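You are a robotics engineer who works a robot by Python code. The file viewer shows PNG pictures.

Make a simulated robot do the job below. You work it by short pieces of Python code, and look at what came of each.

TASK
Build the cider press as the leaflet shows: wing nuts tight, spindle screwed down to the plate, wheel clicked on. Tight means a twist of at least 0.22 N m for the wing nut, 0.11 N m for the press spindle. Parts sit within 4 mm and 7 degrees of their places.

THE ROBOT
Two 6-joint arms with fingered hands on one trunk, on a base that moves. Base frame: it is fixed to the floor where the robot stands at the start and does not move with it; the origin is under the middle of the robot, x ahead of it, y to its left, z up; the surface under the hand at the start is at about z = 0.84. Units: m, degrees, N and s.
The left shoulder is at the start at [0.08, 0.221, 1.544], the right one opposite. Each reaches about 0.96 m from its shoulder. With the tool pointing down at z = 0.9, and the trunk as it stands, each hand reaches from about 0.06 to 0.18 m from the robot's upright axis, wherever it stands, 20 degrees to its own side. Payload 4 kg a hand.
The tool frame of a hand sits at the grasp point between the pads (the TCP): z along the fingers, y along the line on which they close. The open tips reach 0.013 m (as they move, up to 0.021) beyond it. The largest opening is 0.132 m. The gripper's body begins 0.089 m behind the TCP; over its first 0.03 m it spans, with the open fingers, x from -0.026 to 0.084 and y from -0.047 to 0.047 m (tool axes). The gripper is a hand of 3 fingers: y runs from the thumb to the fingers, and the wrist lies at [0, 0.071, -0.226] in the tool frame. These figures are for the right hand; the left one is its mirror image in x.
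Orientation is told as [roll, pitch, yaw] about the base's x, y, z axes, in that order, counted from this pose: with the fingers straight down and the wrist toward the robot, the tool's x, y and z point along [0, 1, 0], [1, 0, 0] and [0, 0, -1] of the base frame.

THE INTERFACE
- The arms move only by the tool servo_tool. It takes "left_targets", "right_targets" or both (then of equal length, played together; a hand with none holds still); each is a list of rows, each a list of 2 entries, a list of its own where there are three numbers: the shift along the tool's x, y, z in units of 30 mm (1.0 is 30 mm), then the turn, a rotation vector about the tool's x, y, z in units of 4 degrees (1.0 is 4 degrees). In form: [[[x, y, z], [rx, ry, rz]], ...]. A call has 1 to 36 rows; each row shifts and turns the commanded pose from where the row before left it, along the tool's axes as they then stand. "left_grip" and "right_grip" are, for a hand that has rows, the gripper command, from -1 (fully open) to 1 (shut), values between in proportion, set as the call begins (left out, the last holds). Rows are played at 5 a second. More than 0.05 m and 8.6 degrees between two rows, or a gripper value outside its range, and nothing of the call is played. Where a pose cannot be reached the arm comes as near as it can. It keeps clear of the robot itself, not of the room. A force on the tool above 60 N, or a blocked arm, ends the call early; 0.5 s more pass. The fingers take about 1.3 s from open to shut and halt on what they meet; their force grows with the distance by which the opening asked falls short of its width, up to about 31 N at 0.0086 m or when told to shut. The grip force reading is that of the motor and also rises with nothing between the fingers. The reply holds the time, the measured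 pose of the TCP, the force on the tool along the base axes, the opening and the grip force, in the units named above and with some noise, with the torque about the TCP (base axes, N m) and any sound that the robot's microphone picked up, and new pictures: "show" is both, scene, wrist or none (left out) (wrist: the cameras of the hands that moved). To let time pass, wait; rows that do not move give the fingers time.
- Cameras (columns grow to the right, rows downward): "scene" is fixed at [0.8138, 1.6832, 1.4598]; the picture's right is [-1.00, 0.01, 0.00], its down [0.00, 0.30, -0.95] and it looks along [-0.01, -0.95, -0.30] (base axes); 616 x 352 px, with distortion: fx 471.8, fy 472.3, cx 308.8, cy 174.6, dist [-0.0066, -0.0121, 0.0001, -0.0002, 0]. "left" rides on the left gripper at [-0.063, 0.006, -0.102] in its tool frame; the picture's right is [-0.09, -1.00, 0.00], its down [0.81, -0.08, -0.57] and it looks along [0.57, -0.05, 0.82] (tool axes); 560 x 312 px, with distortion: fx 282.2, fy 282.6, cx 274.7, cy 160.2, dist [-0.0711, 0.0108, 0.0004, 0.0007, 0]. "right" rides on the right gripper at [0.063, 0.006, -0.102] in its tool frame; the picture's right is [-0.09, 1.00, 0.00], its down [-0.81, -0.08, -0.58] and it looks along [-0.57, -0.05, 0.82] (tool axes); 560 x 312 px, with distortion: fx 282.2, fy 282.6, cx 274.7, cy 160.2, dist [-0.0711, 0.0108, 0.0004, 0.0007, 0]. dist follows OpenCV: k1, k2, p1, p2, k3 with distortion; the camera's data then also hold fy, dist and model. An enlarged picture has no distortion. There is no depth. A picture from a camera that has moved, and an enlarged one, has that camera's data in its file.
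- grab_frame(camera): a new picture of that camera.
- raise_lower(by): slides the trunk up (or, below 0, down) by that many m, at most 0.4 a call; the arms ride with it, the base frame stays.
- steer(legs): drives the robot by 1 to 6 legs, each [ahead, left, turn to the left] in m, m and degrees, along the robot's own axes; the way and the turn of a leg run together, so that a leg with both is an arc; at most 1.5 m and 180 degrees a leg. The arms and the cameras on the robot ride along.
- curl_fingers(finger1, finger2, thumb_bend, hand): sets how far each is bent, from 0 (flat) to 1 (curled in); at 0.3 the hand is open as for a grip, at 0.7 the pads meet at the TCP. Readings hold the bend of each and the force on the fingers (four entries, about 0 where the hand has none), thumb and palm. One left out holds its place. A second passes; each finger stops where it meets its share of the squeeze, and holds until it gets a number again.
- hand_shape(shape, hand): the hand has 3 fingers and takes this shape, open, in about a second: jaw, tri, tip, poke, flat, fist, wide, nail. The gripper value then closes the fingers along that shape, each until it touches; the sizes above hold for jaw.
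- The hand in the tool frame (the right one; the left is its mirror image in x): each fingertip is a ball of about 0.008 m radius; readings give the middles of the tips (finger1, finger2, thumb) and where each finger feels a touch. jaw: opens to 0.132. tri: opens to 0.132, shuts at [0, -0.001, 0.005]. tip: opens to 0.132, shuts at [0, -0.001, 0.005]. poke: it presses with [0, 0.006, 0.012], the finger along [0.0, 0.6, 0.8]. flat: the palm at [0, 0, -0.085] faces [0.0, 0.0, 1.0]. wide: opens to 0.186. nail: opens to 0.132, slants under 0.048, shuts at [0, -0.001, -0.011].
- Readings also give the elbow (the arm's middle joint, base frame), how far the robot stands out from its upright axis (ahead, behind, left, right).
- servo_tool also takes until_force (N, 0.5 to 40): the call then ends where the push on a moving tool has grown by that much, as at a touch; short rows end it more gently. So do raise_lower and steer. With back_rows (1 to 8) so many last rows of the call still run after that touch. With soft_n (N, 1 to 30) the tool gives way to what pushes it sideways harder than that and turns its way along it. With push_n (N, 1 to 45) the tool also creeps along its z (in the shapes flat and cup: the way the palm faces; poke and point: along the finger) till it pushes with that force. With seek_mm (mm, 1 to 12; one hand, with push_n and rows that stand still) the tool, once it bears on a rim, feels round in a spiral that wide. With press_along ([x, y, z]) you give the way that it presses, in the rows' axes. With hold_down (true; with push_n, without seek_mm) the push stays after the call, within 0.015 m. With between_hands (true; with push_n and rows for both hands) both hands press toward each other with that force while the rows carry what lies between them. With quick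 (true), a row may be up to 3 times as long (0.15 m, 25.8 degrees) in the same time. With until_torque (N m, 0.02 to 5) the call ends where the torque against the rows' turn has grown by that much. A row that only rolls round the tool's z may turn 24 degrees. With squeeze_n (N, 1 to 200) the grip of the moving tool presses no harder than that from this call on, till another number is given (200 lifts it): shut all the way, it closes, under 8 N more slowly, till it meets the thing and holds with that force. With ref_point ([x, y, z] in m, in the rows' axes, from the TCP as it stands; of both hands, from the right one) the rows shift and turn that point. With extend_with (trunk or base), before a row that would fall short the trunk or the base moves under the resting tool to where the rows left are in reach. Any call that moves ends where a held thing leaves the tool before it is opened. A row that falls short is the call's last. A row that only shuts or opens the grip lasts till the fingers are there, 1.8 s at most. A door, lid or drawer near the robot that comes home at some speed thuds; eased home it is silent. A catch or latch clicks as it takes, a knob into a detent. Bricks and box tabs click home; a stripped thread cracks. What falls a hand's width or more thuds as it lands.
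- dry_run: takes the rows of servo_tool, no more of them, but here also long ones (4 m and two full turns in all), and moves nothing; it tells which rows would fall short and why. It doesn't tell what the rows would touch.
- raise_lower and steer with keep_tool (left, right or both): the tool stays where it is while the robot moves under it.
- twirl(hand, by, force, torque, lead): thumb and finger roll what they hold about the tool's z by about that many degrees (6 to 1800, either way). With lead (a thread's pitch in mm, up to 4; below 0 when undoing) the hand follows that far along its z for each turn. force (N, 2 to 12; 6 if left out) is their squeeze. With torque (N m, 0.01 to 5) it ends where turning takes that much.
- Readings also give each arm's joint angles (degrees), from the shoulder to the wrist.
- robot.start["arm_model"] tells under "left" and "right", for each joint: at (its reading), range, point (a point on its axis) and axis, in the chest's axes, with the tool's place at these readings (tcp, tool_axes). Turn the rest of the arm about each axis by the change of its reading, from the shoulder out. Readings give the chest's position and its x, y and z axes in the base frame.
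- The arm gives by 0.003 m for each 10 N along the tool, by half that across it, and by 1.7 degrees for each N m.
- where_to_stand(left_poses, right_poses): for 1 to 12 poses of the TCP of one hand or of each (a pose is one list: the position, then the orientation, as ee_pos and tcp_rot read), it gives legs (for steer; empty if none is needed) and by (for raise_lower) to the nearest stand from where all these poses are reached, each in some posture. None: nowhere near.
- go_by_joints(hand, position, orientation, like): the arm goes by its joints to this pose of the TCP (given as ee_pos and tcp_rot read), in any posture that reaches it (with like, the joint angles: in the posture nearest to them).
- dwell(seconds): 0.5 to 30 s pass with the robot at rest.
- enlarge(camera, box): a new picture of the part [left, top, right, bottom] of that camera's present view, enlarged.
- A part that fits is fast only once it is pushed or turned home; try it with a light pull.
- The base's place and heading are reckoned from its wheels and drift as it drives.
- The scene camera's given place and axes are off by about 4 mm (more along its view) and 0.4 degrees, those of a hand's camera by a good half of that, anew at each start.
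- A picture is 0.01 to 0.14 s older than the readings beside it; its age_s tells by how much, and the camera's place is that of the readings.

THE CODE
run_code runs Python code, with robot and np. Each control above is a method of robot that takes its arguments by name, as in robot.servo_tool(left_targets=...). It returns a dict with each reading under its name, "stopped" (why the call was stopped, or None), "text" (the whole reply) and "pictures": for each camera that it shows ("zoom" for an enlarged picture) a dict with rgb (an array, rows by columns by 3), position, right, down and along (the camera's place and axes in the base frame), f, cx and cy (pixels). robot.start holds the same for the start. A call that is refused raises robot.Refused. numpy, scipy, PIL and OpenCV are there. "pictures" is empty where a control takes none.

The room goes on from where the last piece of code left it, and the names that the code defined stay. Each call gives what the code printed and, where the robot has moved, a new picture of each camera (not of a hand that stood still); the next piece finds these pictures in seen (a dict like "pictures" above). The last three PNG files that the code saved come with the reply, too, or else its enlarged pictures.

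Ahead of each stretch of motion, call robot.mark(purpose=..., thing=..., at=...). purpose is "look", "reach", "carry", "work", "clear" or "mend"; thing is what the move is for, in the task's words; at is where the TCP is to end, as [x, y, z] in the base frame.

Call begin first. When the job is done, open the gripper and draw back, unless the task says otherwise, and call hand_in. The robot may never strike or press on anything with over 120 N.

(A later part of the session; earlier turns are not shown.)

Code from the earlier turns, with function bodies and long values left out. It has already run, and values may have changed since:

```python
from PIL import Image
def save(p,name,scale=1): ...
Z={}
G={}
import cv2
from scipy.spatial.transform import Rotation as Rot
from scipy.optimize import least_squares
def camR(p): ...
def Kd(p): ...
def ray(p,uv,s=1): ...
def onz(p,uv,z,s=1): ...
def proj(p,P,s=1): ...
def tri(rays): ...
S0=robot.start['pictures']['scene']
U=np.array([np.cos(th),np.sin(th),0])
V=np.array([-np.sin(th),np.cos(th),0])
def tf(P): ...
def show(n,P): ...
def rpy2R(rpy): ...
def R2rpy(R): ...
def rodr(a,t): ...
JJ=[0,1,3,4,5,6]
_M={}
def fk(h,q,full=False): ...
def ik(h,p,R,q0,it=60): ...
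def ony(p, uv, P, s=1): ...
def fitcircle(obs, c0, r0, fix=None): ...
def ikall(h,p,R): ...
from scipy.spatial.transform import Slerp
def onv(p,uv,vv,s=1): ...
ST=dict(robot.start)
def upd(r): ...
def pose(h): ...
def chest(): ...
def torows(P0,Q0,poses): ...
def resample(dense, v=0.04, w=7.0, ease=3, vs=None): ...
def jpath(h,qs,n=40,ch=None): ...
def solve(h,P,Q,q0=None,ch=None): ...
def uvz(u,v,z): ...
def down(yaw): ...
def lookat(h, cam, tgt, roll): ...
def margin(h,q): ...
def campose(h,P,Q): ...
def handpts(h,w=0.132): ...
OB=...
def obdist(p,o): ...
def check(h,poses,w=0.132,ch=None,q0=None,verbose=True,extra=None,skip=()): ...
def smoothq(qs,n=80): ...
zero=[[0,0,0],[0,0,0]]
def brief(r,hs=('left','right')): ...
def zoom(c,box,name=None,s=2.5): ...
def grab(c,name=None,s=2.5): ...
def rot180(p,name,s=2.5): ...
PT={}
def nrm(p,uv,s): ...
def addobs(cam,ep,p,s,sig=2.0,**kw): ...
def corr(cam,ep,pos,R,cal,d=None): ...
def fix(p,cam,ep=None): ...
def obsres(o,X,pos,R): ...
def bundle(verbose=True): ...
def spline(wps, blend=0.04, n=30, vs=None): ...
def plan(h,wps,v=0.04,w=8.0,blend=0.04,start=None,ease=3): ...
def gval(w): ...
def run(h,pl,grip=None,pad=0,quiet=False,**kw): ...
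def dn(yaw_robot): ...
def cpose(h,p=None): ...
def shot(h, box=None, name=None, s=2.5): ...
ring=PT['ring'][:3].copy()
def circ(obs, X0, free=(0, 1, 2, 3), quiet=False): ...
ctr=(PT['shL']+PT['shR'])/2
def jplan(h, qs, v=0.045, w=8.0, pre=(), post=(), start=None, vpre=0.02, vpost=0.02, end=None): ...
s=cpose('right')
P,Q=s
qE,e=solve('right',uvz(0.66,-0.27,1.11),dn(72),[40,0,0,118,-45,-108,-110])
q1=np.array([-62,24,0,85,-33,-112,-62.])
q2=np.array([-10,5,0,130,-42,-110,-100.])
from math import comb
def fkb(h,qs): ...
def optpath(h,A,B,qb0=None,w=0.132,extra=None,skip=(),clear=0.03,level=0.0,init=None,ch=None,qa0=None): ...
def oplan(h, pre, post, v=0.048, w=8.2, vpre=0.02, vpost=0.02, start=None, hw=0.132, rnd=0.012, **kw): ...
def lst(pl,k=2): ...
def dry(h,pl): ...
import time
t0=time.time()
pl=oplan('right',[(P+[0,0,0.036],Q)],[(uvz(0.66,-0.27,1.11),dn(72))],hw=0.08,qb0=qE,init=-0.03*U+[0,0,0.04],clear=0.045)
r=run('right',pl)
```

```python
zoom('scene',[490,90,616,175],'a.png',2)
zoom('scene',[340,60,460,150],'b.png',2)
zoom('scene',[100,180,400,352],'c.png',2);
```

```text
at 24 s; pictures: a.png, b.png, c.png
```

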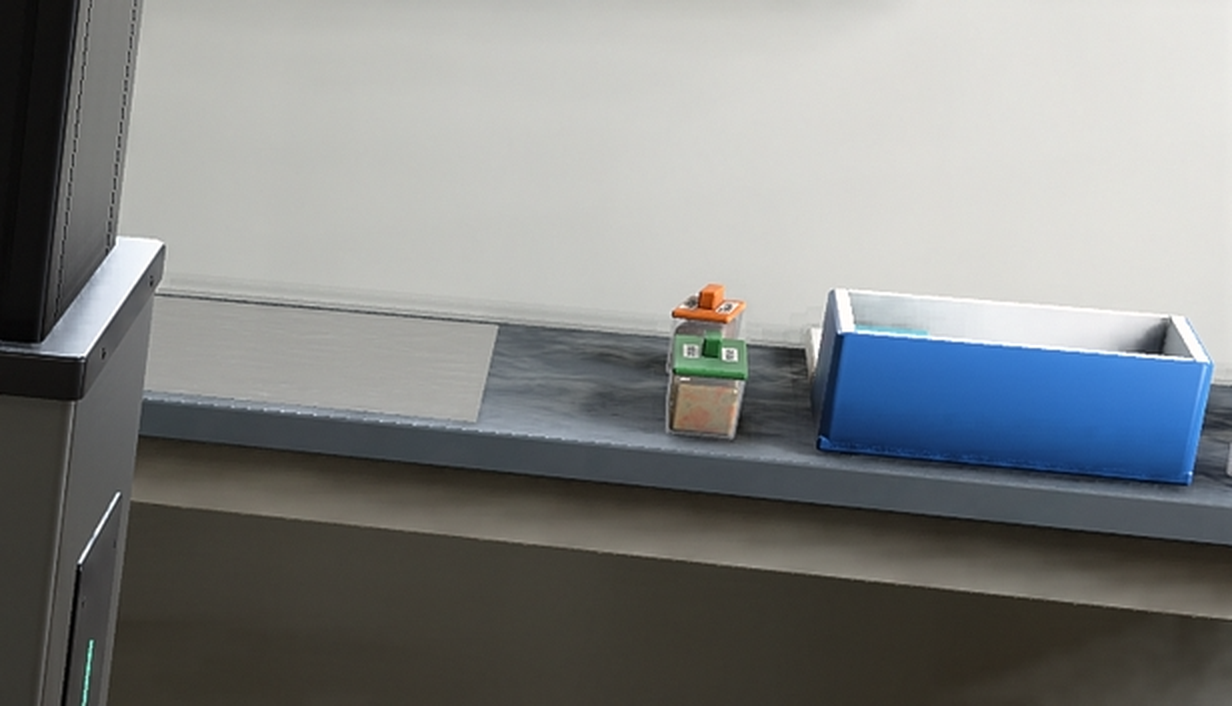

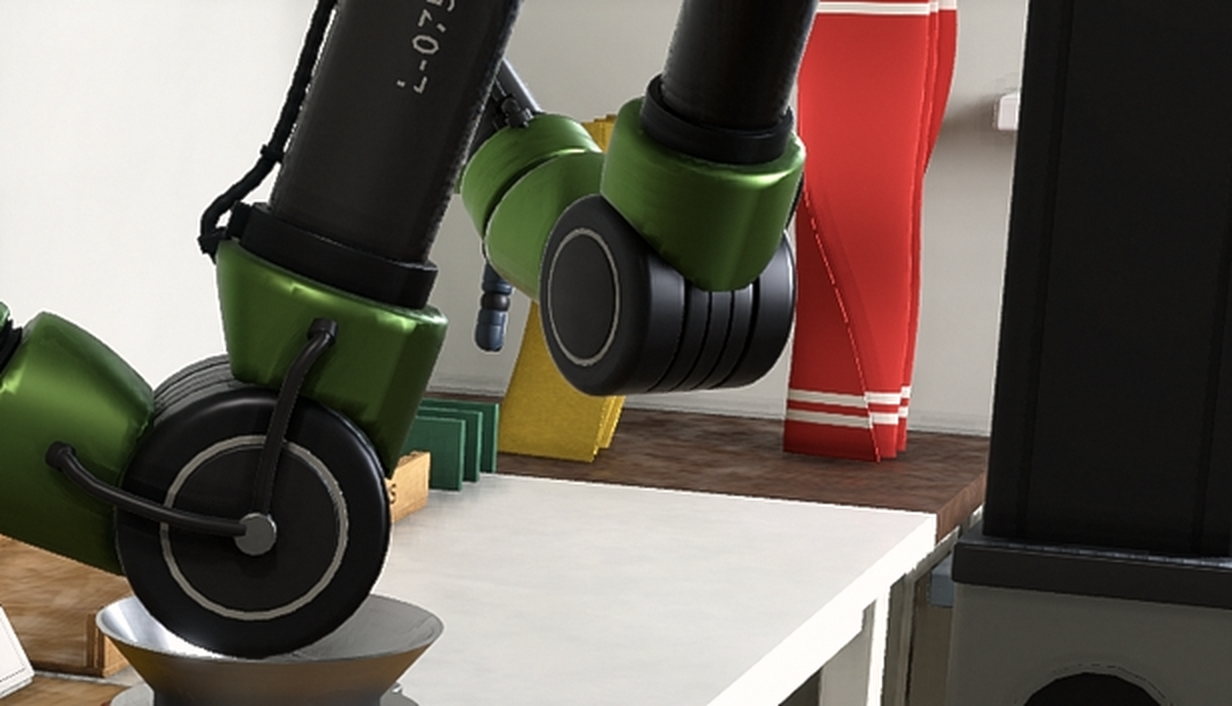

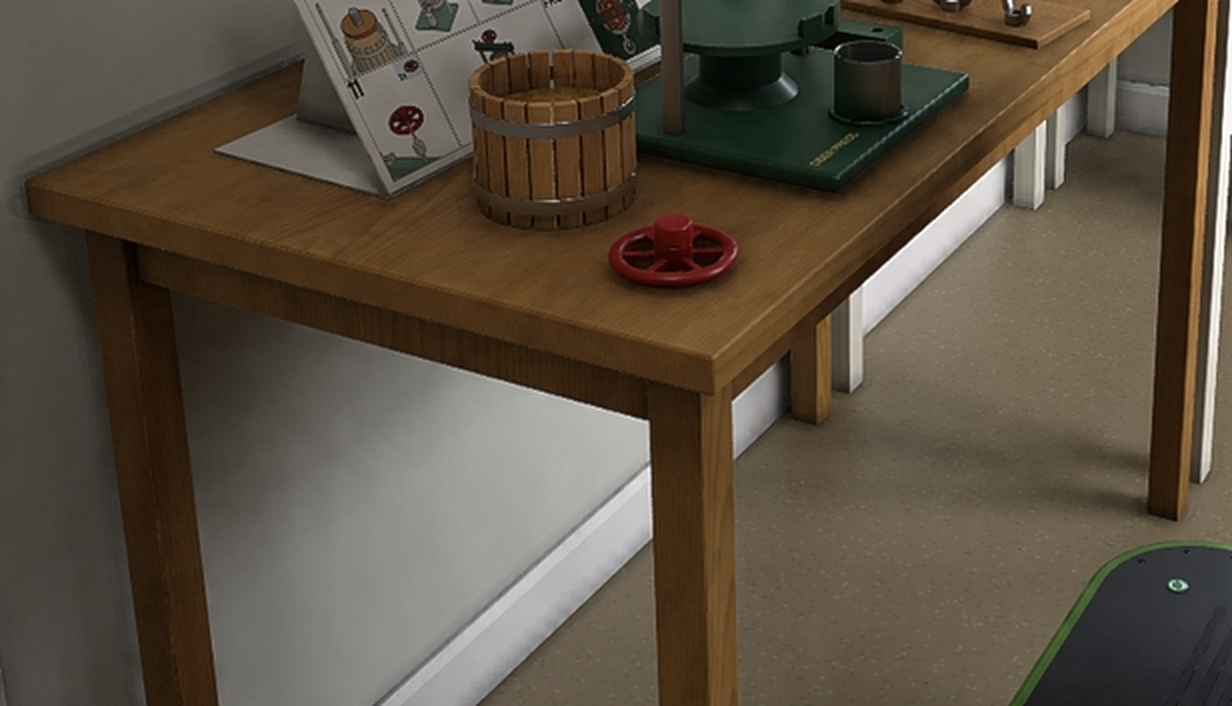

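```python
def topview(p,z=0.84,u=(0.54,1.22),v=(-0.42,0.92),res=0.002):
    uu=np.arange(u[1],u[0],-res); vv=np.arange(v[1],v[0],-res); UU,VV=np.meshgrid(uu,vv,indexing='ij')
    P=UU[...,None]*U+VV[...,None]*V+[0,0,z]; c=(P.reshape(-1,3)-p['position'])@camR(p)
    x=c[:,0]/c[:,2];y=c[:,1]/c[:,2]; K,d=Kd(p); r2=x*x+y*y; f=1+d[0]*r2+d[1]*r2*r2
    mx=(K[0,0]*x*f+K[0,2]);my=(K[1,1]*y*f+K[1,2]); bad=(c[:,2]<=0)|(r2>2); mx[bad]=-10
    return cv2.remap(p['rgb'].astype('uint8'),mx.reshape(UU.shape).astype('float32'),my.reshape(UU.shape).astype('float32'),cv2.INTER_CUBIC)
ims=[topview(fix(G['right'],'right',0)),topview(fix(G['r2'],'right')),topview(fix(G['r7'],'right')),topview(fix(G['l2'],'left')),topview(fix(G['l1'],'left',0)),topview(fix(S0,'scene'))]
Image.fromarray(np.vstack([np.hstack(ims[:2]),np.hstack(ims[2:4]),np.hstack(ims[4:])])).save('a.png')
zoom('scene',[235,140,305,180],'b.png',2)
zoom('left',[60,190,180,312],'c.png',2);
```

```text
at 24 s; pictures: a.png, b.png, c.png
```

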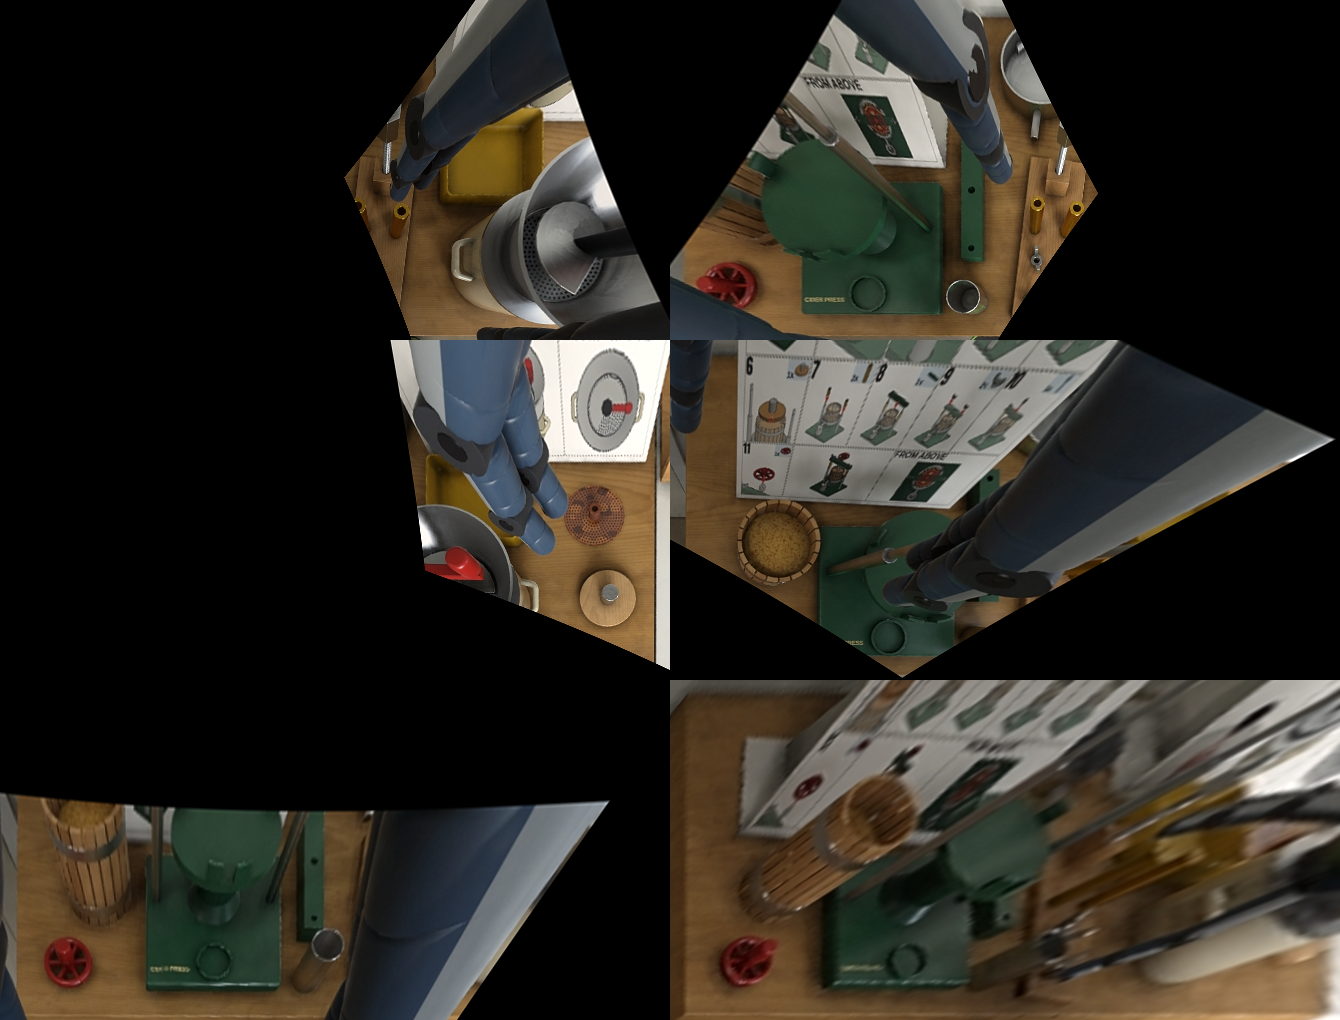

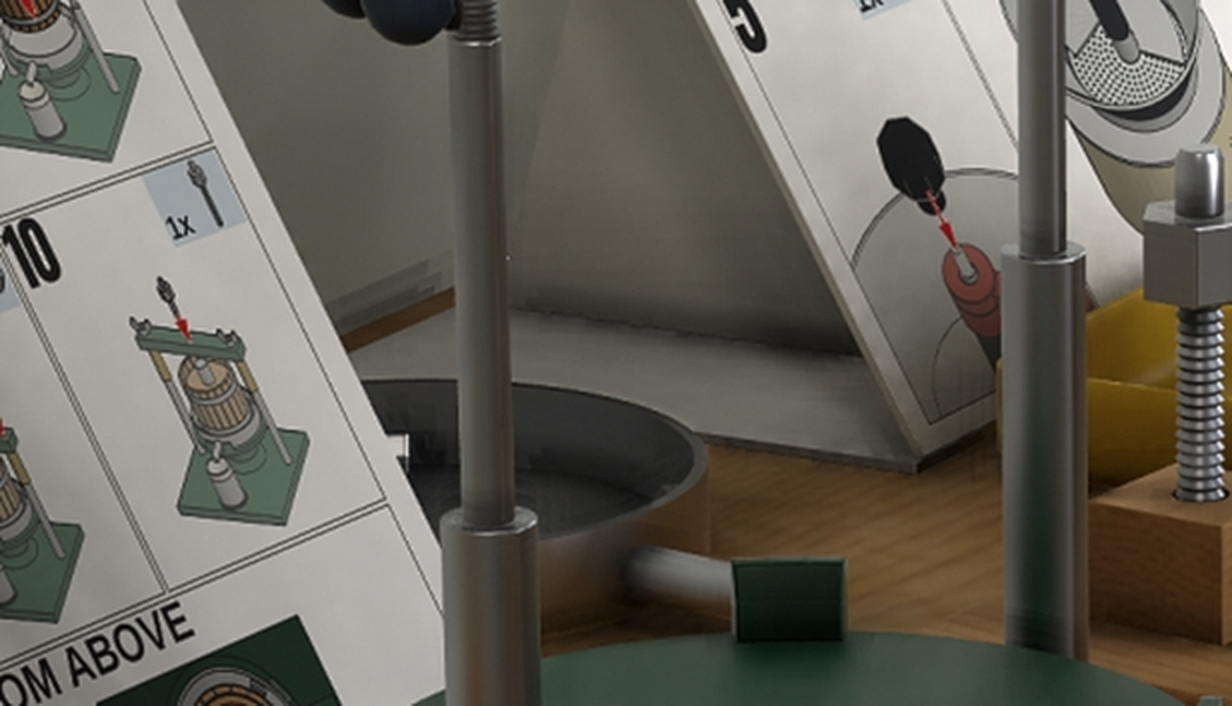

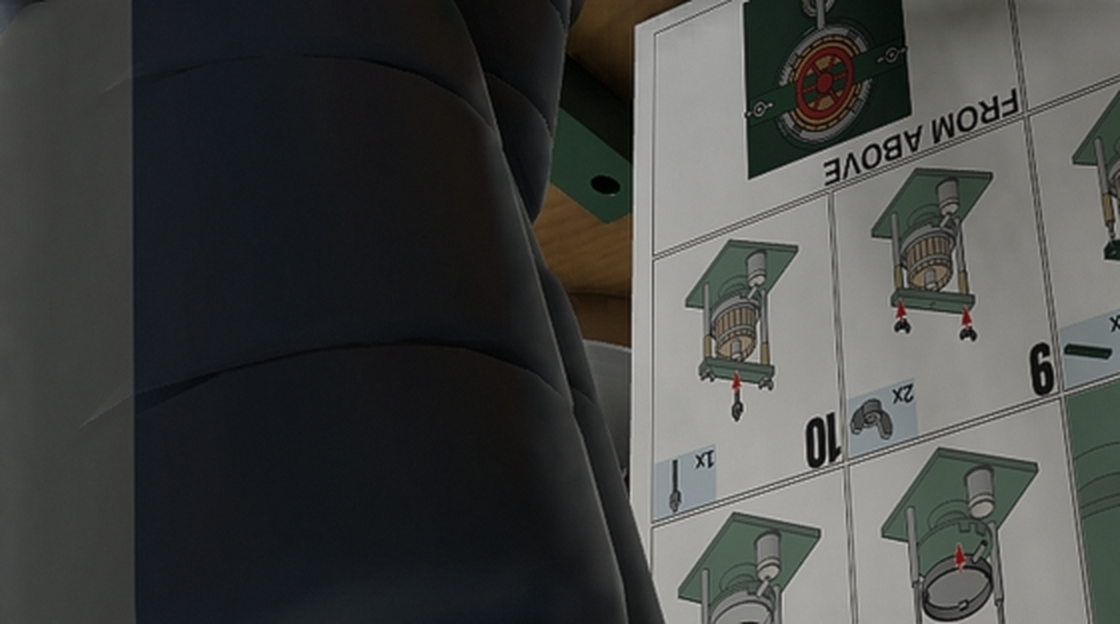

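```python
Z[16]=shot('right',[200,5,340,120],'a.png')
s=cpose('right')
pl=oplan('right',[],[(uvz(0.99,0.19,1.12),dn(125))],hw=0.09,qb0=[-5,45,0,65,-42,-100,-100],clear=0.05,init=[0,0,0.02])
check('right',pl[1],w=0.09); lst(pl); dry('right',pl)
```

```text
right 14 rows; ik err 0.0000 margin 10 jump 8 q [ -15.   41.    0.   66.  -37.  -90. -116.] [('crank', (0.049, 0)), ('leaf1', (0.128, 13)), ('mill', (0.129, 0)), ('spindle', (0.142, 9)), ('leaf2', (0.144, 12))]
    [ 0.672 -0.257  1.119] [-0. -1. 74.]
    [ 0.718 -0.195  1.129] [ 0. -1. 82.]
    [ 0.773 -0.119  1.127] [-0. -1. 90.]
    [ 0.828 -0.042  1.126] [ 0. -1. 99.]
    [0.882 0.035 1.124] [  0.  -0. 108.]
    [0.936 0.113 1.121] [  0.  -0. 116.]
    [0.981 0.177 1.12 ] [  0.  -0. 124.]
    [0.99 0.19 1.12] [  0.   0. 125.]
dry: ['every row is in reach']
at 24 s; pictures: scene, a.png
```

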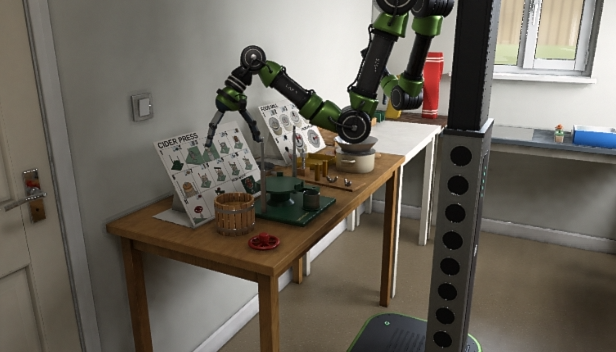

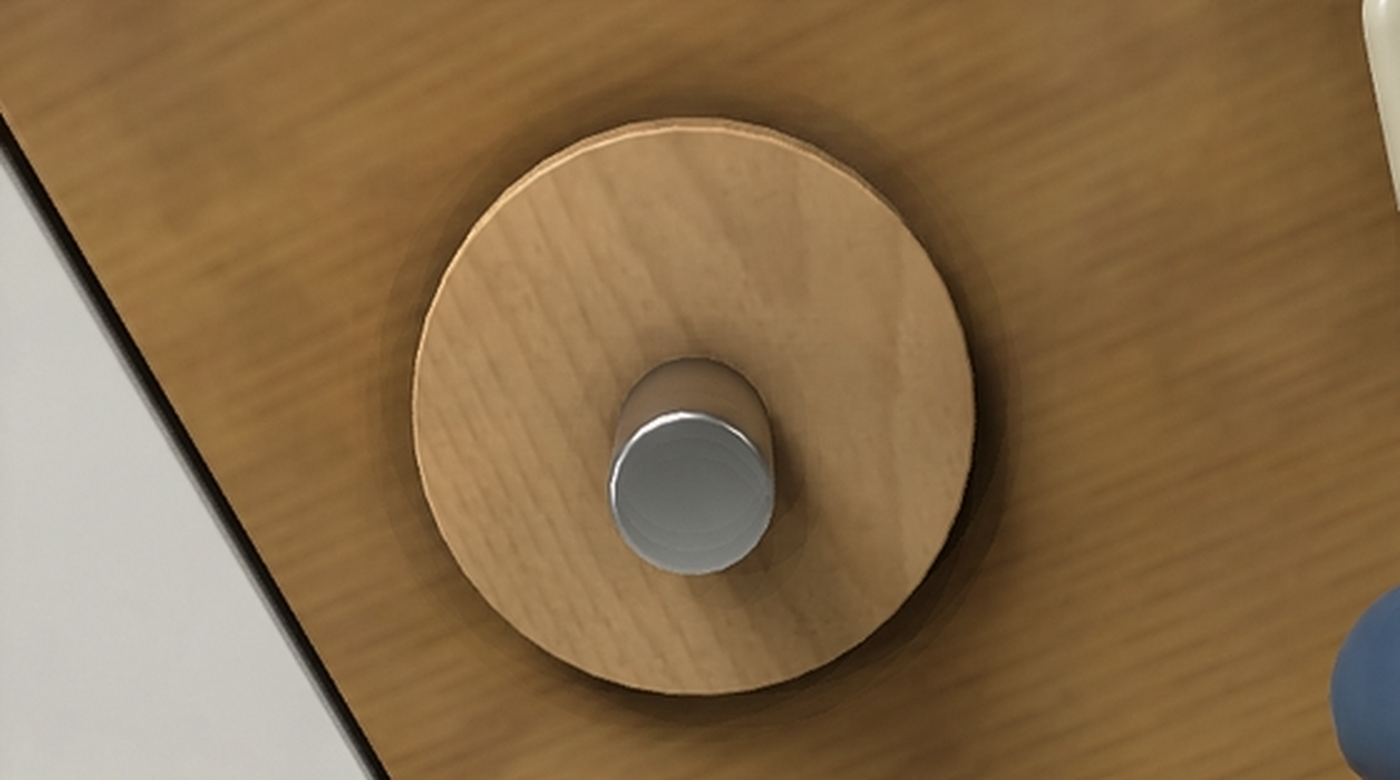

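```python
plt_=circ([('right',Z[16],2.5,[(413,405),(690,127),(975,410),(695,694),(495,205),(895,215),(895,612),(497,610)])],[.5,-.6,.852,.05],(0,1,3))
peg=circ([('right',Z[16],2.5,[(609,490),(690,411),(776,493),(692,575)])],np.r_[plt_[:2],.895,.014],(2,3))
peg2=circ([('right',Z[16],2.5,[(609,490),(690,411),(776,493),(692,575)])],peg,(0,1,3))
print(proj(fix(Z[8],'scene'),[peg2[:3]-[peg2[3],0,0],plt_[:3]-[plt_[3],0,0]],2.5))
robot.mark(purpose='look',thing='strainer',at=uvz(0.99,0.19,1.12).tolist())
r=run('right',pl,grip=gval(0.10))
G['r8']=shot('right',None,'a.png')
```

```text
fit [ 0.4928 -0.5795  0.852   0.0543] uv [ 0.7022 -0.2926] rms px 0.7
fit [ 0.4928 -0.5795  0.8867  0.0149] uv [ 0.7022 -0.2926] rms px 1.3
fit [ 0.4931 -0.5793  0.8867  0.0149] uv [ 0.7023 -0.2923] rms px 0.3
[[1081.1773  484.5598]
 [1196.547   585.7795]]
t 28.2 stopped None
  right uv [0.9916 0.1848 1.1194] xyz [0.9674, -0.2855, 1.1194] rot [0.2, -0.1, 97.8] F [0.6, -0.3, -0.2] M [0.01, 0.02, -0.02] w 0.0996 gf 0.0 q [-14.4, 39.7, 0.0, 68.0, -37.0, -91.1, -116.8]
   ["right joints allow a turn about the tool's z of: [60.0, -50.0]"]
   cam-pose [ 0.9666 -0.2852  1.1196] miss mm [-1.7 -5.  -0.4] deg [ 0.09  0.18 -0.15]
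at 28 s; pictures: scene, right, a.png
```

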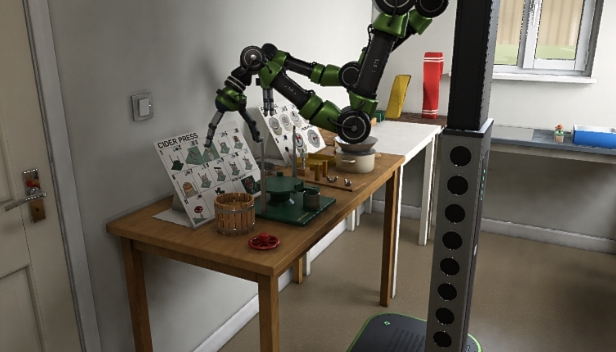

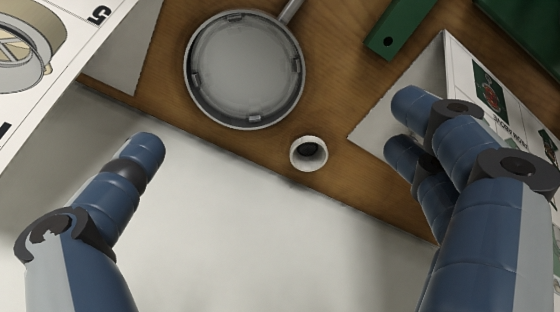

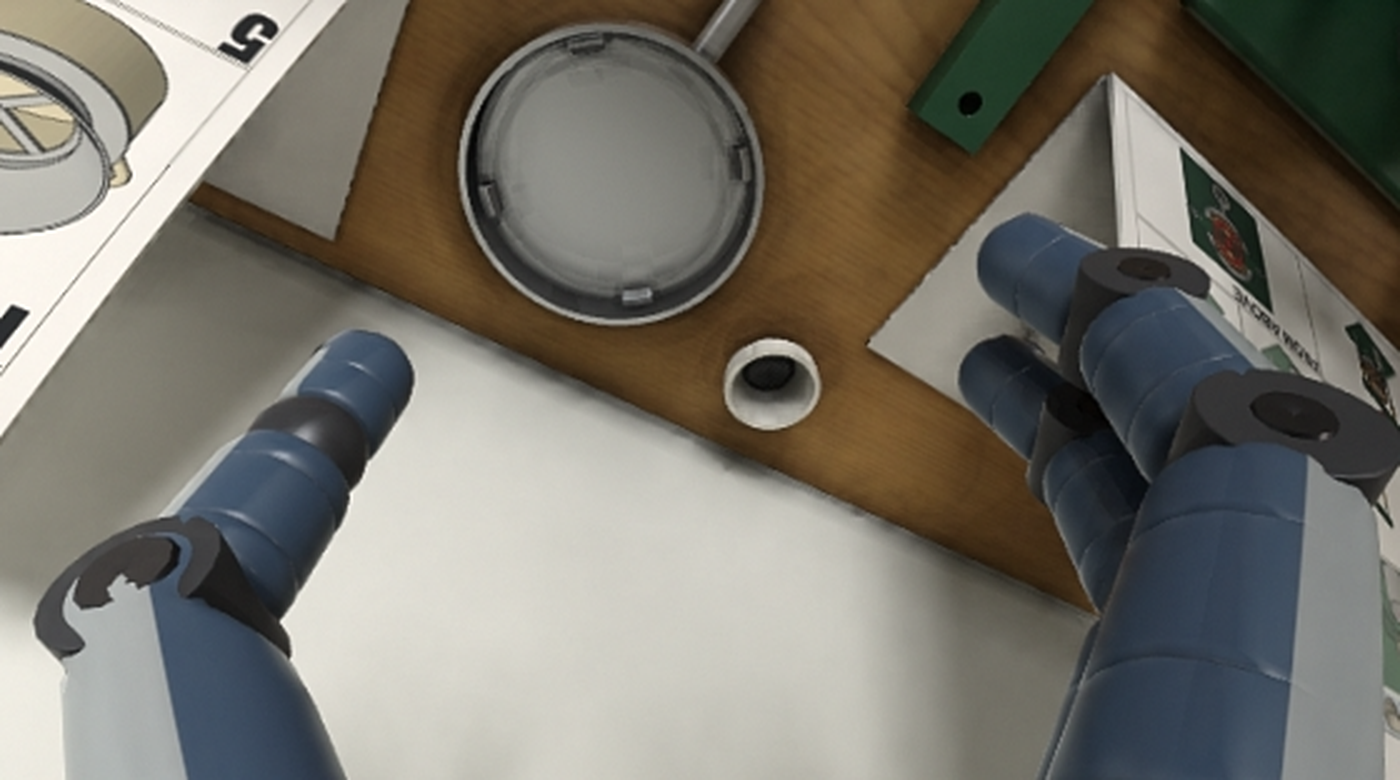

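```python
print(ST['chest position'],ST['chest axes'],ST['robot x, y, heading'])
Z[17]=shot('right',[260,115,380,190],'a.png')
Z[18]=shot('right',[170,0,410,135],'b.png')
Z[19]=zoom('scene',[235,140,305,180],'c.png',2.5)
```

```text
[0.3965, 0.1493, 1.5439] [[0.8905, -0.455, -0.003], [0.455, 0.8905, -0.0008], [0.003, -0.0006, 1.0]] [0.3904, 0.1523, -27.0]
at 28 s; pictures: a.png, b.png, c.png
```

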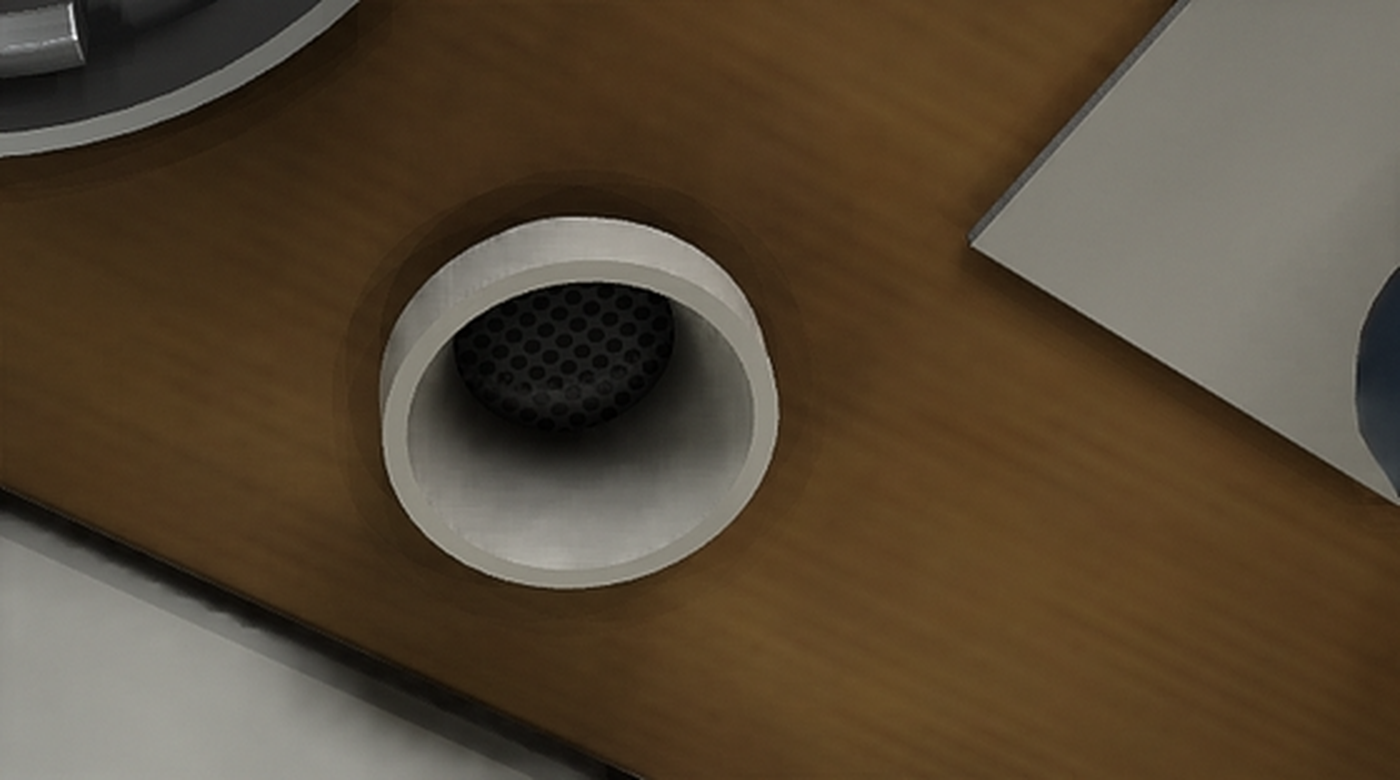

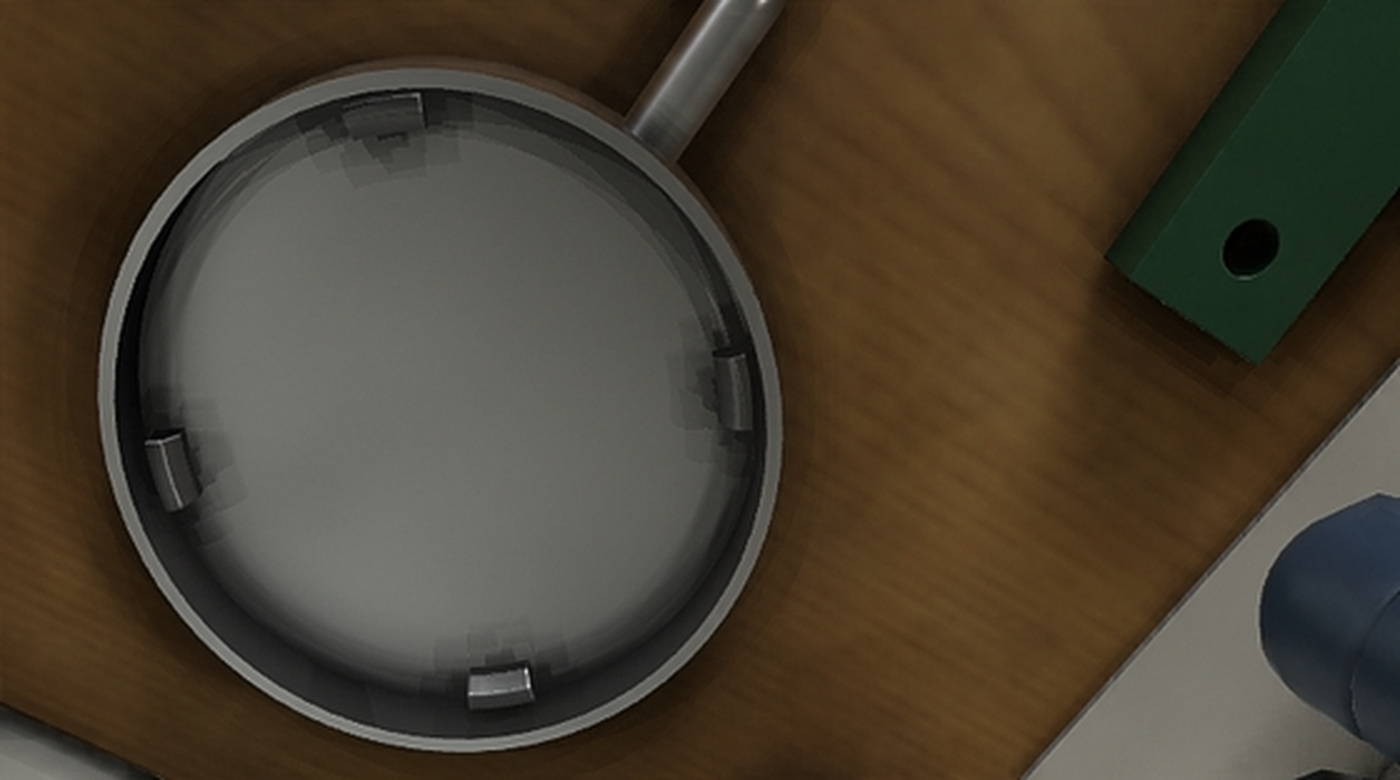

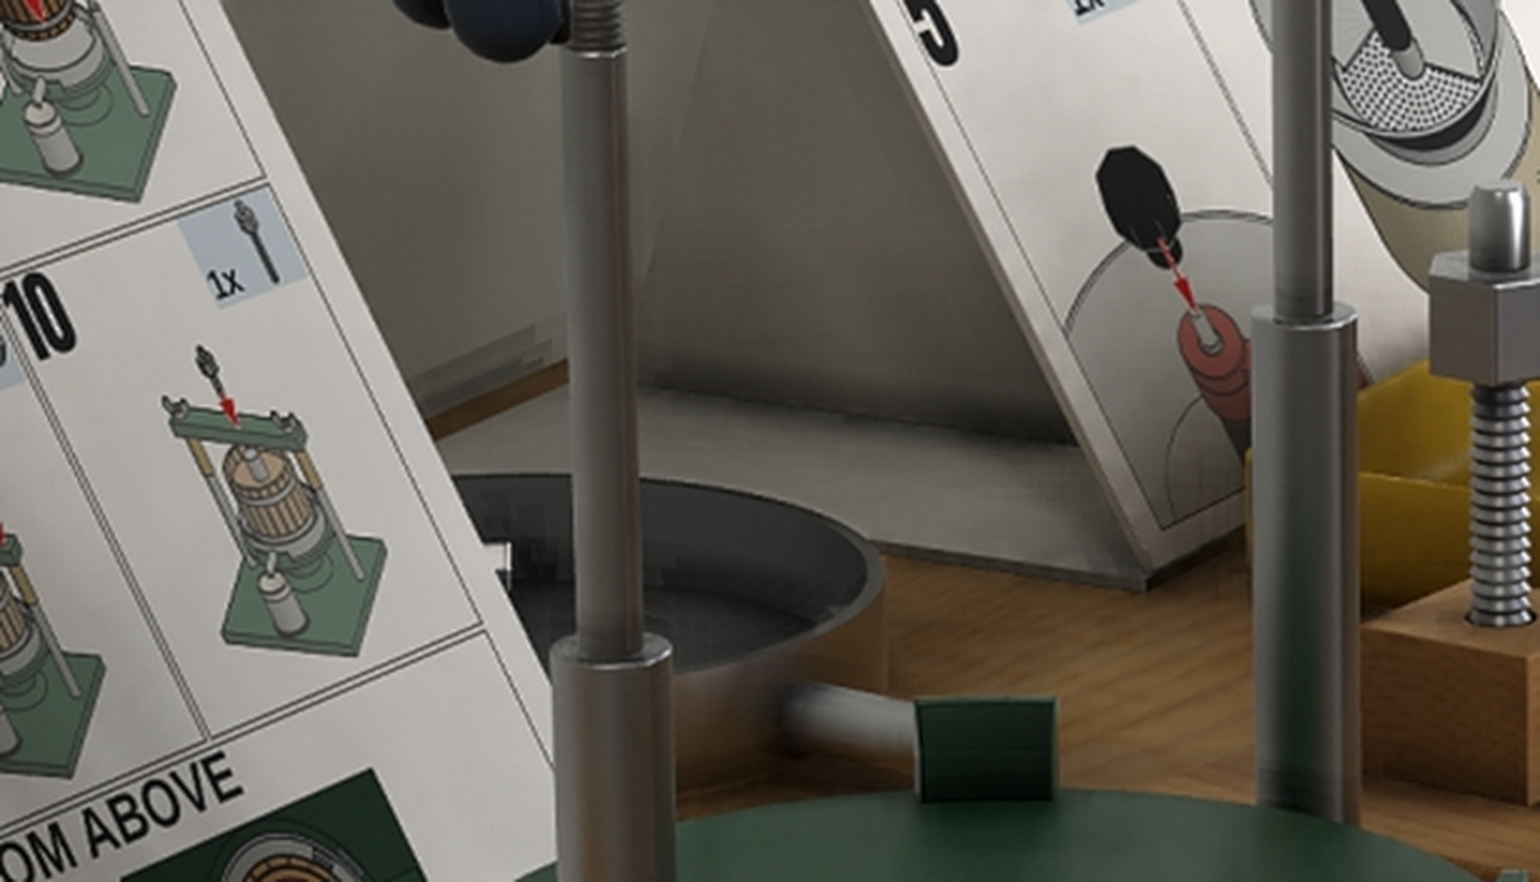

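```python
PT['tray']=np.r_[1.02,-.31,.87,.078]
addobs('right',1,Z[18],2.5,tray=[(98,385),(430,68),(783,430),(470,754),(205,150),(690,185),(700,652),(195,630)],bh3=(1251,248))
addobs('scene',0,Z[19],2.5,tray=[(886,567),(520,475),(680,480),(800,507),(700,669),(820,633)])
addobs('right',1,G['r2'],2.5,tray=[(103,490),(40,537),(50,390)])
bundle()
for z in (.862,.868,.875): st=circ([('right',Z[17],2.5,[(382,432),(590,261),(779,415),(572,589),(445,310),(725,305),(720,538),(435,540)])],[1.15,-.24,z,.028],(0,1,3))
R8=fix(G['r8'],'right')
show('lf corner',onz(R8,(868,345),.843,2.5));show('lf front',onz(R8,(1110,75),.843,2.5));show('wall1',onz(R8,(190,205),.84,2.5));show('wall2',onz(R8,(1095,612),.84,2.5));show('lf2',onz(R8,(335,240),.843,2.5))
R2=fix(G['r2'],'right')
show('spout base',onz(fix(Z[18],'right'),(652,142),.853,2.5));show('spout mid',onz(fix(Z[18],'right'),(748,3),.85,2.5));show('spout tip',onz(R2,(117,346),.848,2.5))
```

```text
rms 0.5521558685991335 bad [('wtop', 'right', 1, 2.0)]
scene [ 0.2  2.7  0.6 -1.6  1.3  0.1]
left [ 0.3 -0.4 -0.3 -2.6  0.   1.3]
right [ 0.3 -0.7 -0.2  1.8 -1.5 -3.4]
odo [-4.5 -5.   1.1]
bFL        [0.8144 0.2905 0.8581] uv [0.5937 0.6286] sd [1.1 2.1 1.6]
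bFR        [0.7001 0.0646 0.8581] uv [0.5945 0.3753] sd [0.9 0.9 1.5]
bc1        [ 0.7541 -0.0557  0.8627] uv [0.6972 0.2927] sd [0.8 0.9 1.5]
bc2        [ 0.7713 -0.0229  0.8628] uv [0.6976 0.3297] sd [0.9 0.9 1.5]
bc3        [ 0.7541 -0.0559  0.8413] uv [0.6973 0.2926] sd [0.8 0.9 1.5]
bh1        [ 0.7782 -0.0474  0.8627] uv [0.7149 0.311 ] sd [0.9 0.9 1.5]
bh2        [ 0.874  -0.0972  0.8627] uv [0.8228 0.3101] sd [0.9 0.9 1.5]
bh3        [ 0.9698 -0.147   0.8627] uv [0.9308 0.3093] sd [1.  1.1 1.5]
blk1       [ 0.8139 -0.2206  0.8813] uv [0.8254 0.1729] sd [1.  1.  1.6]
blk2       [ 0.7918 -0.253   0.8812] uv [0.8204 0.134 ] sd [1.  1.1 1.6]
cup        [ 0.6948 -0.0022  0.8954  0.0281] uv [0.62   0.3134] sd [0.8 0.8 1.5 0.1]
nut1       [ 0.7031 -0.146   0.8628] uv [0.6927 0.1891] sd [0.9 0.9 1.6]
nut2       [ 0.6424 -0.1     0.863 ] uv [0.6178 0.2026] sd [0.9 1.4 1.8]
ring       [0.7889 0.1621 0.8641 0.0296] uv [0.6293 0.5026] sd [0.9 1.  1.5 0.2]
shL        [0.9486 0.1993 1.0096] uv [0.7547 0.6083] sd [0.9 1.5 1.5]
shR        [0.8499 0.0091 1.0096] uv [0.7531 0.3939] sd [0.9 1.2 1.5]
slA        [ 0.7277 -0.2228  0.9207] uv [0.7495 0.1318] sd [1.  1.  1.6]
slB        [ 0.7612 -0.173   0.9207] uv [0.7567 0.1914] sd [0.9 0.9 1.6]
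tray       [ 1.0209 -0.3211  0.8673  0.078 ] uv [1.0554 0.1774] sd [1.2 1.1 1.8 0.3]
wtop       [0.9326 0.4023 0.8714] uv [0.6483 0.7818] sd [1.3 1.6 1.5]
fit [ 1.1438 -0.2246  0.862   0.0296] uv [1.1211 0.3192] rms px 1.8
fit [ 1.1398 -0.2257  0.868   0.0291] uv [1.118  0.3164] rms px 1.8
fit [ 1.1351 -0.2269  0.875   0.0285] uv [1.1144 0.3132] rms px 1.8
lf corner      [ 1.1189 -0.1661  0.843 ]  uv [1.0723 0.36   0.843 ]
lf front       [ 0.9545 -0.0706  0.843 ]  uv [0.8825 0.3704 0.843 ]
wall1          [ 1.0452 -0.5673  0.84  ]  uv [ 1.1888 -0.031   0.84  ]
wall2          [1.3734 0.0846 0.84  ]  uv [1.1853 0.6989 0.84  ]
lf2            [ 1.0631 -0.4843  0.843 ]  uv [1.1671 0.0511 0.843 ]
spout base     [ 0.9569 -0.2771  0.853 ]  uv [0.9784 0.1875 0.853 ]
spout mid      [ 0.9305 -0.2588  0.85  ]  uv [0.9466 0.1918 0.85  ]
spout tip      [ 0.9244 -0.2534  0.848 ]  uv [0.9387 0.1939 0.848 ]
at 28 s; pictures: none, as the robot has not moved
```

```python
def plane(p,a,b,s):
    o,v1=ray(p,a,s);_,v2=ray(p,b,s);n=np.cross(v1,v2);n/=np.linalg.norm(n);return n,n@o
pls=[plane(fix(Z[19],'scene'),(178,0),(550,680),2.5),plane(fix(G['l2'],'left'),(333,488),(337,770),2.5),plane(R8,(1111,76),(1118,240),2.5)]
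for z in (0.845,1.0,1.107):
    A=np.array([p[0][:2] for p in pls]);b=np.array([p[1]-p[0][2]*z for p in pls]); x=np.linalg.lstsq(A,b,rcond=None)[0]; show('edge',np.r_[x,z]); print(A@x-b)
show('TR',ony(fix(Z[0],'scene'),(1340,-45),x,2.5))
st=circ([('right',Z[17],2.5,[(382,432),(590,261),(779,415),(572,589),(445,310),(725,305),(720,538),(435,540)])],[1.15,-.24,.872,.028],(0,1,3))
circ([('right',Z[17],2.5,[(580,217),(470,247),(690,245),(410,305),(742,300)])],st,(2,))
circ([('right',Z[17],2.5,[(455,345),(560,431),(674,335),(490,410),(640,400)])],np.r_[st[:2],.845,.017],(2,3))
circ([('right',Z[17],2.5,[(407,432),(590,282),(754,415),(572,570)])],st,(3,))
def handpts(h,w=0.132):
    s=1 if h=='right' else -1; y=w/2+0.008; pts=[]; k=np.interp(w,[0,0.05,0.075,0.132,0.186],[0.04,0.054,0.062,0.062,0.08])
    for x,sy in((0.012,1),(-0.012,1),(0,-1)):
        pts+=[[x,sy*y,0.005,0.009],[x,sy*(y+(k-y)*0.45+0.002),-0.02,0.011],[x,sy*k,-0.05,0.013],[x,sy*(k+0.03)/2,-0.075,0.013]]
    pts+= [[0,0,-0.125,0.046],[s*0.063,0.006,-0.105,0.024],[0,0.026,-0.172,0.042],[0,0.071,-0.226,0.06]]
    return np.array(pts)
def tq(yaw,al=0,be=0): return dn(yaw)@Rot.from_euler('y',-al,degrees=True).as_matrix()@Rot.from_euler('x',be,degrees=True).as_matrix()
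print(tf(tq(150,25)[:,2]))
```

```text
edge           [ 0.9507 -0.0725  0.845 ]  uv [0.88  0.367 0.845]
[ 0.0026  0.0025 -0.0001]
edge           [ 1.033  -0.1178  1.    ]  uv [0.9739 0.364  1.    ]
[-0.0021 -0.002   0.0001]
edge           [ 1.0899 -0.1491  1.107 ]  uv [1.0388 0.3619 1.107 ]
[-0.0053 -0.0051  0.0002]
TR             [ 1.0685 -0.1522  1.0787]  uv [1.0211 0.3495 1.0787]
fit [ 1.1371 -0.2264  0.872   0.0288] uv [1.116  0.3146] rms px 1.8
fit [ 1.1371 -0.2264  0.8602  0.0288] uv [1.116  0.3146] rms px 2.7
fit [ 1.1371 -0.2264  0.8472  0.0167] uv [1.116  0.3146] rms px 0.5
fit [ 1.1371 -0.2264  0.872   0.0252] uv [1.116  0.3146] rms px 0.5
[ 0.2113  0.366  -0.9063]
at 28 s; pictures: none, as the robot has not moved
```

```python
OB.update(leaf1=('leaf',0.88,1.04,0.36,0.79,1.107),wall=('box',1.186,2,-2,2,3),tray=('cyl',1.0554,0.1774,0.078,0.868),leaf2=('leaf',0.996,1.14,-0.37,0.045,1.105))
Qs=tq(150,22); gs=np.r_[st[:2],0.866]-Qs[:,2]*0.005
c,C=chest()
for D in (0.24,0.26,0.28,0.30):
    ch=(c-[0,0,D],C); q,e=solve('right',gs,Qs,None,ch); print(D,q.round(0),e)
D=0.28; ch=(c-[0,0,D],C)
hv=gs-Qs[:,2]*0.05
print(tf(hv))
check('right',[(hv+[0,0,D],Qs)],w=0.078)
for d in (0.07,0.14,0.21,0.28): check('right',[(hv+[0,0,D-d],Qs)],w=0.078,ch=(c-[0,0,d],C))
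check('right',[(gs,Qs)],w=0.078,ch=ch)
for tgt,yaw in (((0.80,0.97,1.18),-110),((0.74,1.0,1.18),-100),((0.85,0.97,1.18),-110)):
    q,e=solve('left',uvz(*tgt),dn(yaw)); jp=fk('left',q,True)[2]@C.T+c; print(tgt,q.round(0),round(e,4),'elbow',tf(jp[2]),jp[2],'wrist',tf(jp[4]))
    check('left',[(uvz(*tgt)-[0,0,D],dn(yaw))],ch=ch)
Qp=tq(115,22); pp=np.r_[ring[:2],0.93]
for z in (0.925,0.95,0.97):
    q,e=solve('right',np.r_[ring[:2],z],Qp,[-63,26,0,55,-30,-107,-51]); jp=fk('right',q,True)[2]@C.T+c; print(q.round(0),e,'wrist',tf(jp[4]),'elbow',tf(jp[2]))
```

```text
0.24 [ -16.   58.    0.   29.  -21.  -46. -117.] 0.00016614249253542562
0.26 [ -16.   57.    0.   34.  -20.  -50. -119.] 4.362021126543719e-05
0.28 [ -16.   56.    0.   38.  -19.  -54. -121.] 1.5184896870566142e-05
0.3 [ -16.   56.    0.   42.  -18.  -57. -122.] 6.7311170723972575e-06
[1.1057 0.2967 0.917 ]
right 1 rows; ik err 0.0001 margin 46 jump 28 q [ -15.   54.    0.   52.  -16.  -63. -126.] [('wall', (0.023, 0)), ('leaf1', (0.087, 0)), ('leaf2', (0.229, 0)), ('postR', (0.26, 0)), ('tray', (0.316, 0))]
right 1 rows; ik err 0.0001 margin 46 jump 28 q [ -15.   54.    0.   52.  -16.  -63. -126.] [('wall', (0.023, 0)), ('leaf1', (0.038, 0)), ('leaf2', (0.19, 0)), ('postR', (0.208, 0)), ('tray', (0.247, 0))]
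right 1 rows; ik err 0.0001 margin 46 jump 28 q [ -15.   54.    0.   52.  -16.  -63. -126.] [('wall', (0.023, 0)), ('leaf1', (0.027, 0)), ('postR', (0.166, 0)), ('leaf2', (0.168, 0)), ('tray', (0.18, 0))]
right 1 rows; ik err 0.0001 margin 46 jump 28 q [ -15.   54.    0.   52.  -16.  -63. -126.] [('wall', (0.023, 0)), ('leaf1', (0.045, 0)), ('tray', (0.115, 0)), ('table', (0.129, 0)), ('postR', (0.14, 0))]
right 1 rows; ik err 0.0001 margin 46 jump 28 q [ -15.   54.    0.   52.  -16.  -63. -126.] [('wall', (0.023, 0)), ('leaf1', (0.05, 0)), ('table', (0.059, 0)), ('tray', (0.06, 0)), ('spindle', (0.085, 0))]
right 1 rows; ik err 0.0000 margin 36 jump 37 q [ -16.   56.    0.   38.  -19.  -54. -121.] [('table', (0.013, 0)), ('wall', (0.014, 0)), ('leaf1', (0.026, 0)), ('tray', (0.052, 0)), ('spindle', (0.079, 0))]
(0.8, 0.97, 1.18) [  42.   35.    0.   87.  -18.  -85. -156.] 0.0001 elbow [0.5436 0.6968 1.2581] [0.8007 0.3741 1.2581] wrist [0.7758 0.9036 1.4057]
left 1 rows; ik err 0.0001 margin 16 jump 32 q [  42.   35.    0.   87.  -18.  -85. -156.] [('table', (0.046, 0)), ('wheel', (0.082, 0)), ('base', (0.09, 0)), ('basket', (0.093, 0)), ('leaf1', (0.143, 0))]
(0.74, 1.0, 1.18) [  47.   33.    0.   91.  -20.  -88. -153.] 0.0001 elbow [0.5195 0.7055 1.2489] [0.7832 0.3928 1.2489] wrist [0.7277 0.9304 1.4057]
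left 1 rows; ik err 0.0001 margin 19 jump 28 q [  47.   33.    0.   91.  -20.  -88. -153.] [('table', (0.056, 0)), ('wheel', (0.082, 0)), ('base', (0.097, 0)), ('basket', (0.12, 0)), ('cup', (0.159, 0))]
(0.85, 0.97, 1.18) [  39.   41.    0.   76.  -20.  -82. -152.] 0.0001 elbow [0.5737 0.7032 1.284 ] [0.8304 0.3661 1.284 ] wrist [0.8257 0.9036 1.4057]
left 1 rows; ik err 0.0001 margin 20 jump 42 q [  39.   41.    0.   76.  -20.  -82. -152.] [('table', (0.046, 0)), ('basket', (0.084, 0)), ('wheel', (0.094, 0)), ('base', (0.108, 0)), ('leaf1', (0.116, 0))]
[ -70.   14.    0.   73.  -42. -102.  -41.] 1.0798551949295956e-05 wrist [0.5228 0.5309 1.1342] elbow [0.4044 0.2126 1.1901]
[ -70.   14.    0.   78.  -43. -105.  -44.] 1.522794327270638e-05 wrist [0.5228 0.5309 1.1592] elbow [0.4033 0.2095 1.1889]
[ -70.   14.    0.   81.  -44. -108.  -46.] 2.77524752236336e-05 wrist [0.5228 0.5309 1.1792] elbow [0.4029 0.2084 1.1885]
at 28 s; pictures: none, as the robot has not moved
```

```python
def run2(plL,plR,gl=None,gr=None,**kw):
    rL=torows(*plL[0],plL[1]); rR=torows(*plR[0],plR[1]); n=max(len(rL),len(rR)); rL+=[zero]*(n-len(rL)); rR+=[zero]*(n-len(rR))
    a=dict(left_targets=rL,right_targets=rR,**kw)
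    if gl is not None: a['left_grip']=gl
    if gr is not None: a['right_grip']=gr
    r=upd(robot.servo_tool(**a)); brief(r)
    for h,pl in(('left',plL),('right',plR)): print('   miss',h,((cpose(h)[0]-pl[1][-1][0])*1000).round(1))
    return r
D=0.25
hv=gs-Qs[:,2]*0.05-0.004*V
plR=plan('right',[(hv+[0,0,D],Qs)],v=0.035); check('right',plR[1],w=0.1)
plL=plan('left',[(uvz(0.85,0.97,1.18),dn(-110))],v=0.04); check('left',plL[1])
if dry('right',plR) and dry('left',plL):
    robot.mark(purpose='reach',thing='strainer',at=gs.tolist())
    r=run2(plL,plR,gr=gval(0.076))
G['r9']=shot('right',None,'a.png')
```

```text
right 7 rows; ik err 0.0000 margin 26 jump 7 q [ -14.   52.    0.   49.  -16.  -60. -125.] [('wall', (0.02, 6)), ('leaf1', (0.058, 4)), ('leaf2', (0.133, 0)), ('spindle', (0.183, 0)), ('postR', (0.22, 0))]
left 8 rows; ik err 0.0000 margin 15 jump 8 q [  39.   41.    0.   76.  -20.  -82. -152.] [('postL', (0.073, 0)), ('basket', (0.182, 0)), ('leaf1', (0.204, 0)), ('plat', (0.209, 0)), ('wheel', (0.256, 0))]
dry: ['every row is in reach']
dry: ['every row is in reach']
t 30.3 stopped None
  left uv [0.8489 0.9699 1.1821] xyz [1.1967, 0.4788, 1.1821] rot [-0.2, 0.1, -136.9] F [-0.5, 0.0, 0.8] M [-0.01, -0.01, 0.01] w 0.1318 gf 0.1 q [38.9, 39.9, 0.0, 78.6, -19.8, -83.0, -152.6]
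  right uv [1.1053 0.2917 1.1658] xyz [1.1173, -0.2419, 1.1658] rot [-21.9, 0.1, 123.0] F [0.2, 0.4, 0.3] M [-0.02, -0.03, 0.01] w 0.0759 gf 0.0 q [-14.4, 50.9, 0.0, 52.2, -16.3, -61.0, -125.2]
   ["left joints allow a turn about the tool's z of: [20.0, -80.0]", "right joints allow a turn about the tool's z of: [40.0, -30.0]"]
   miss left [-1.1  0.3  2.3]
   miss right [-0.6 -0.6 -1.2]
at 30 s; pictures: scene, right, left, a.png
```

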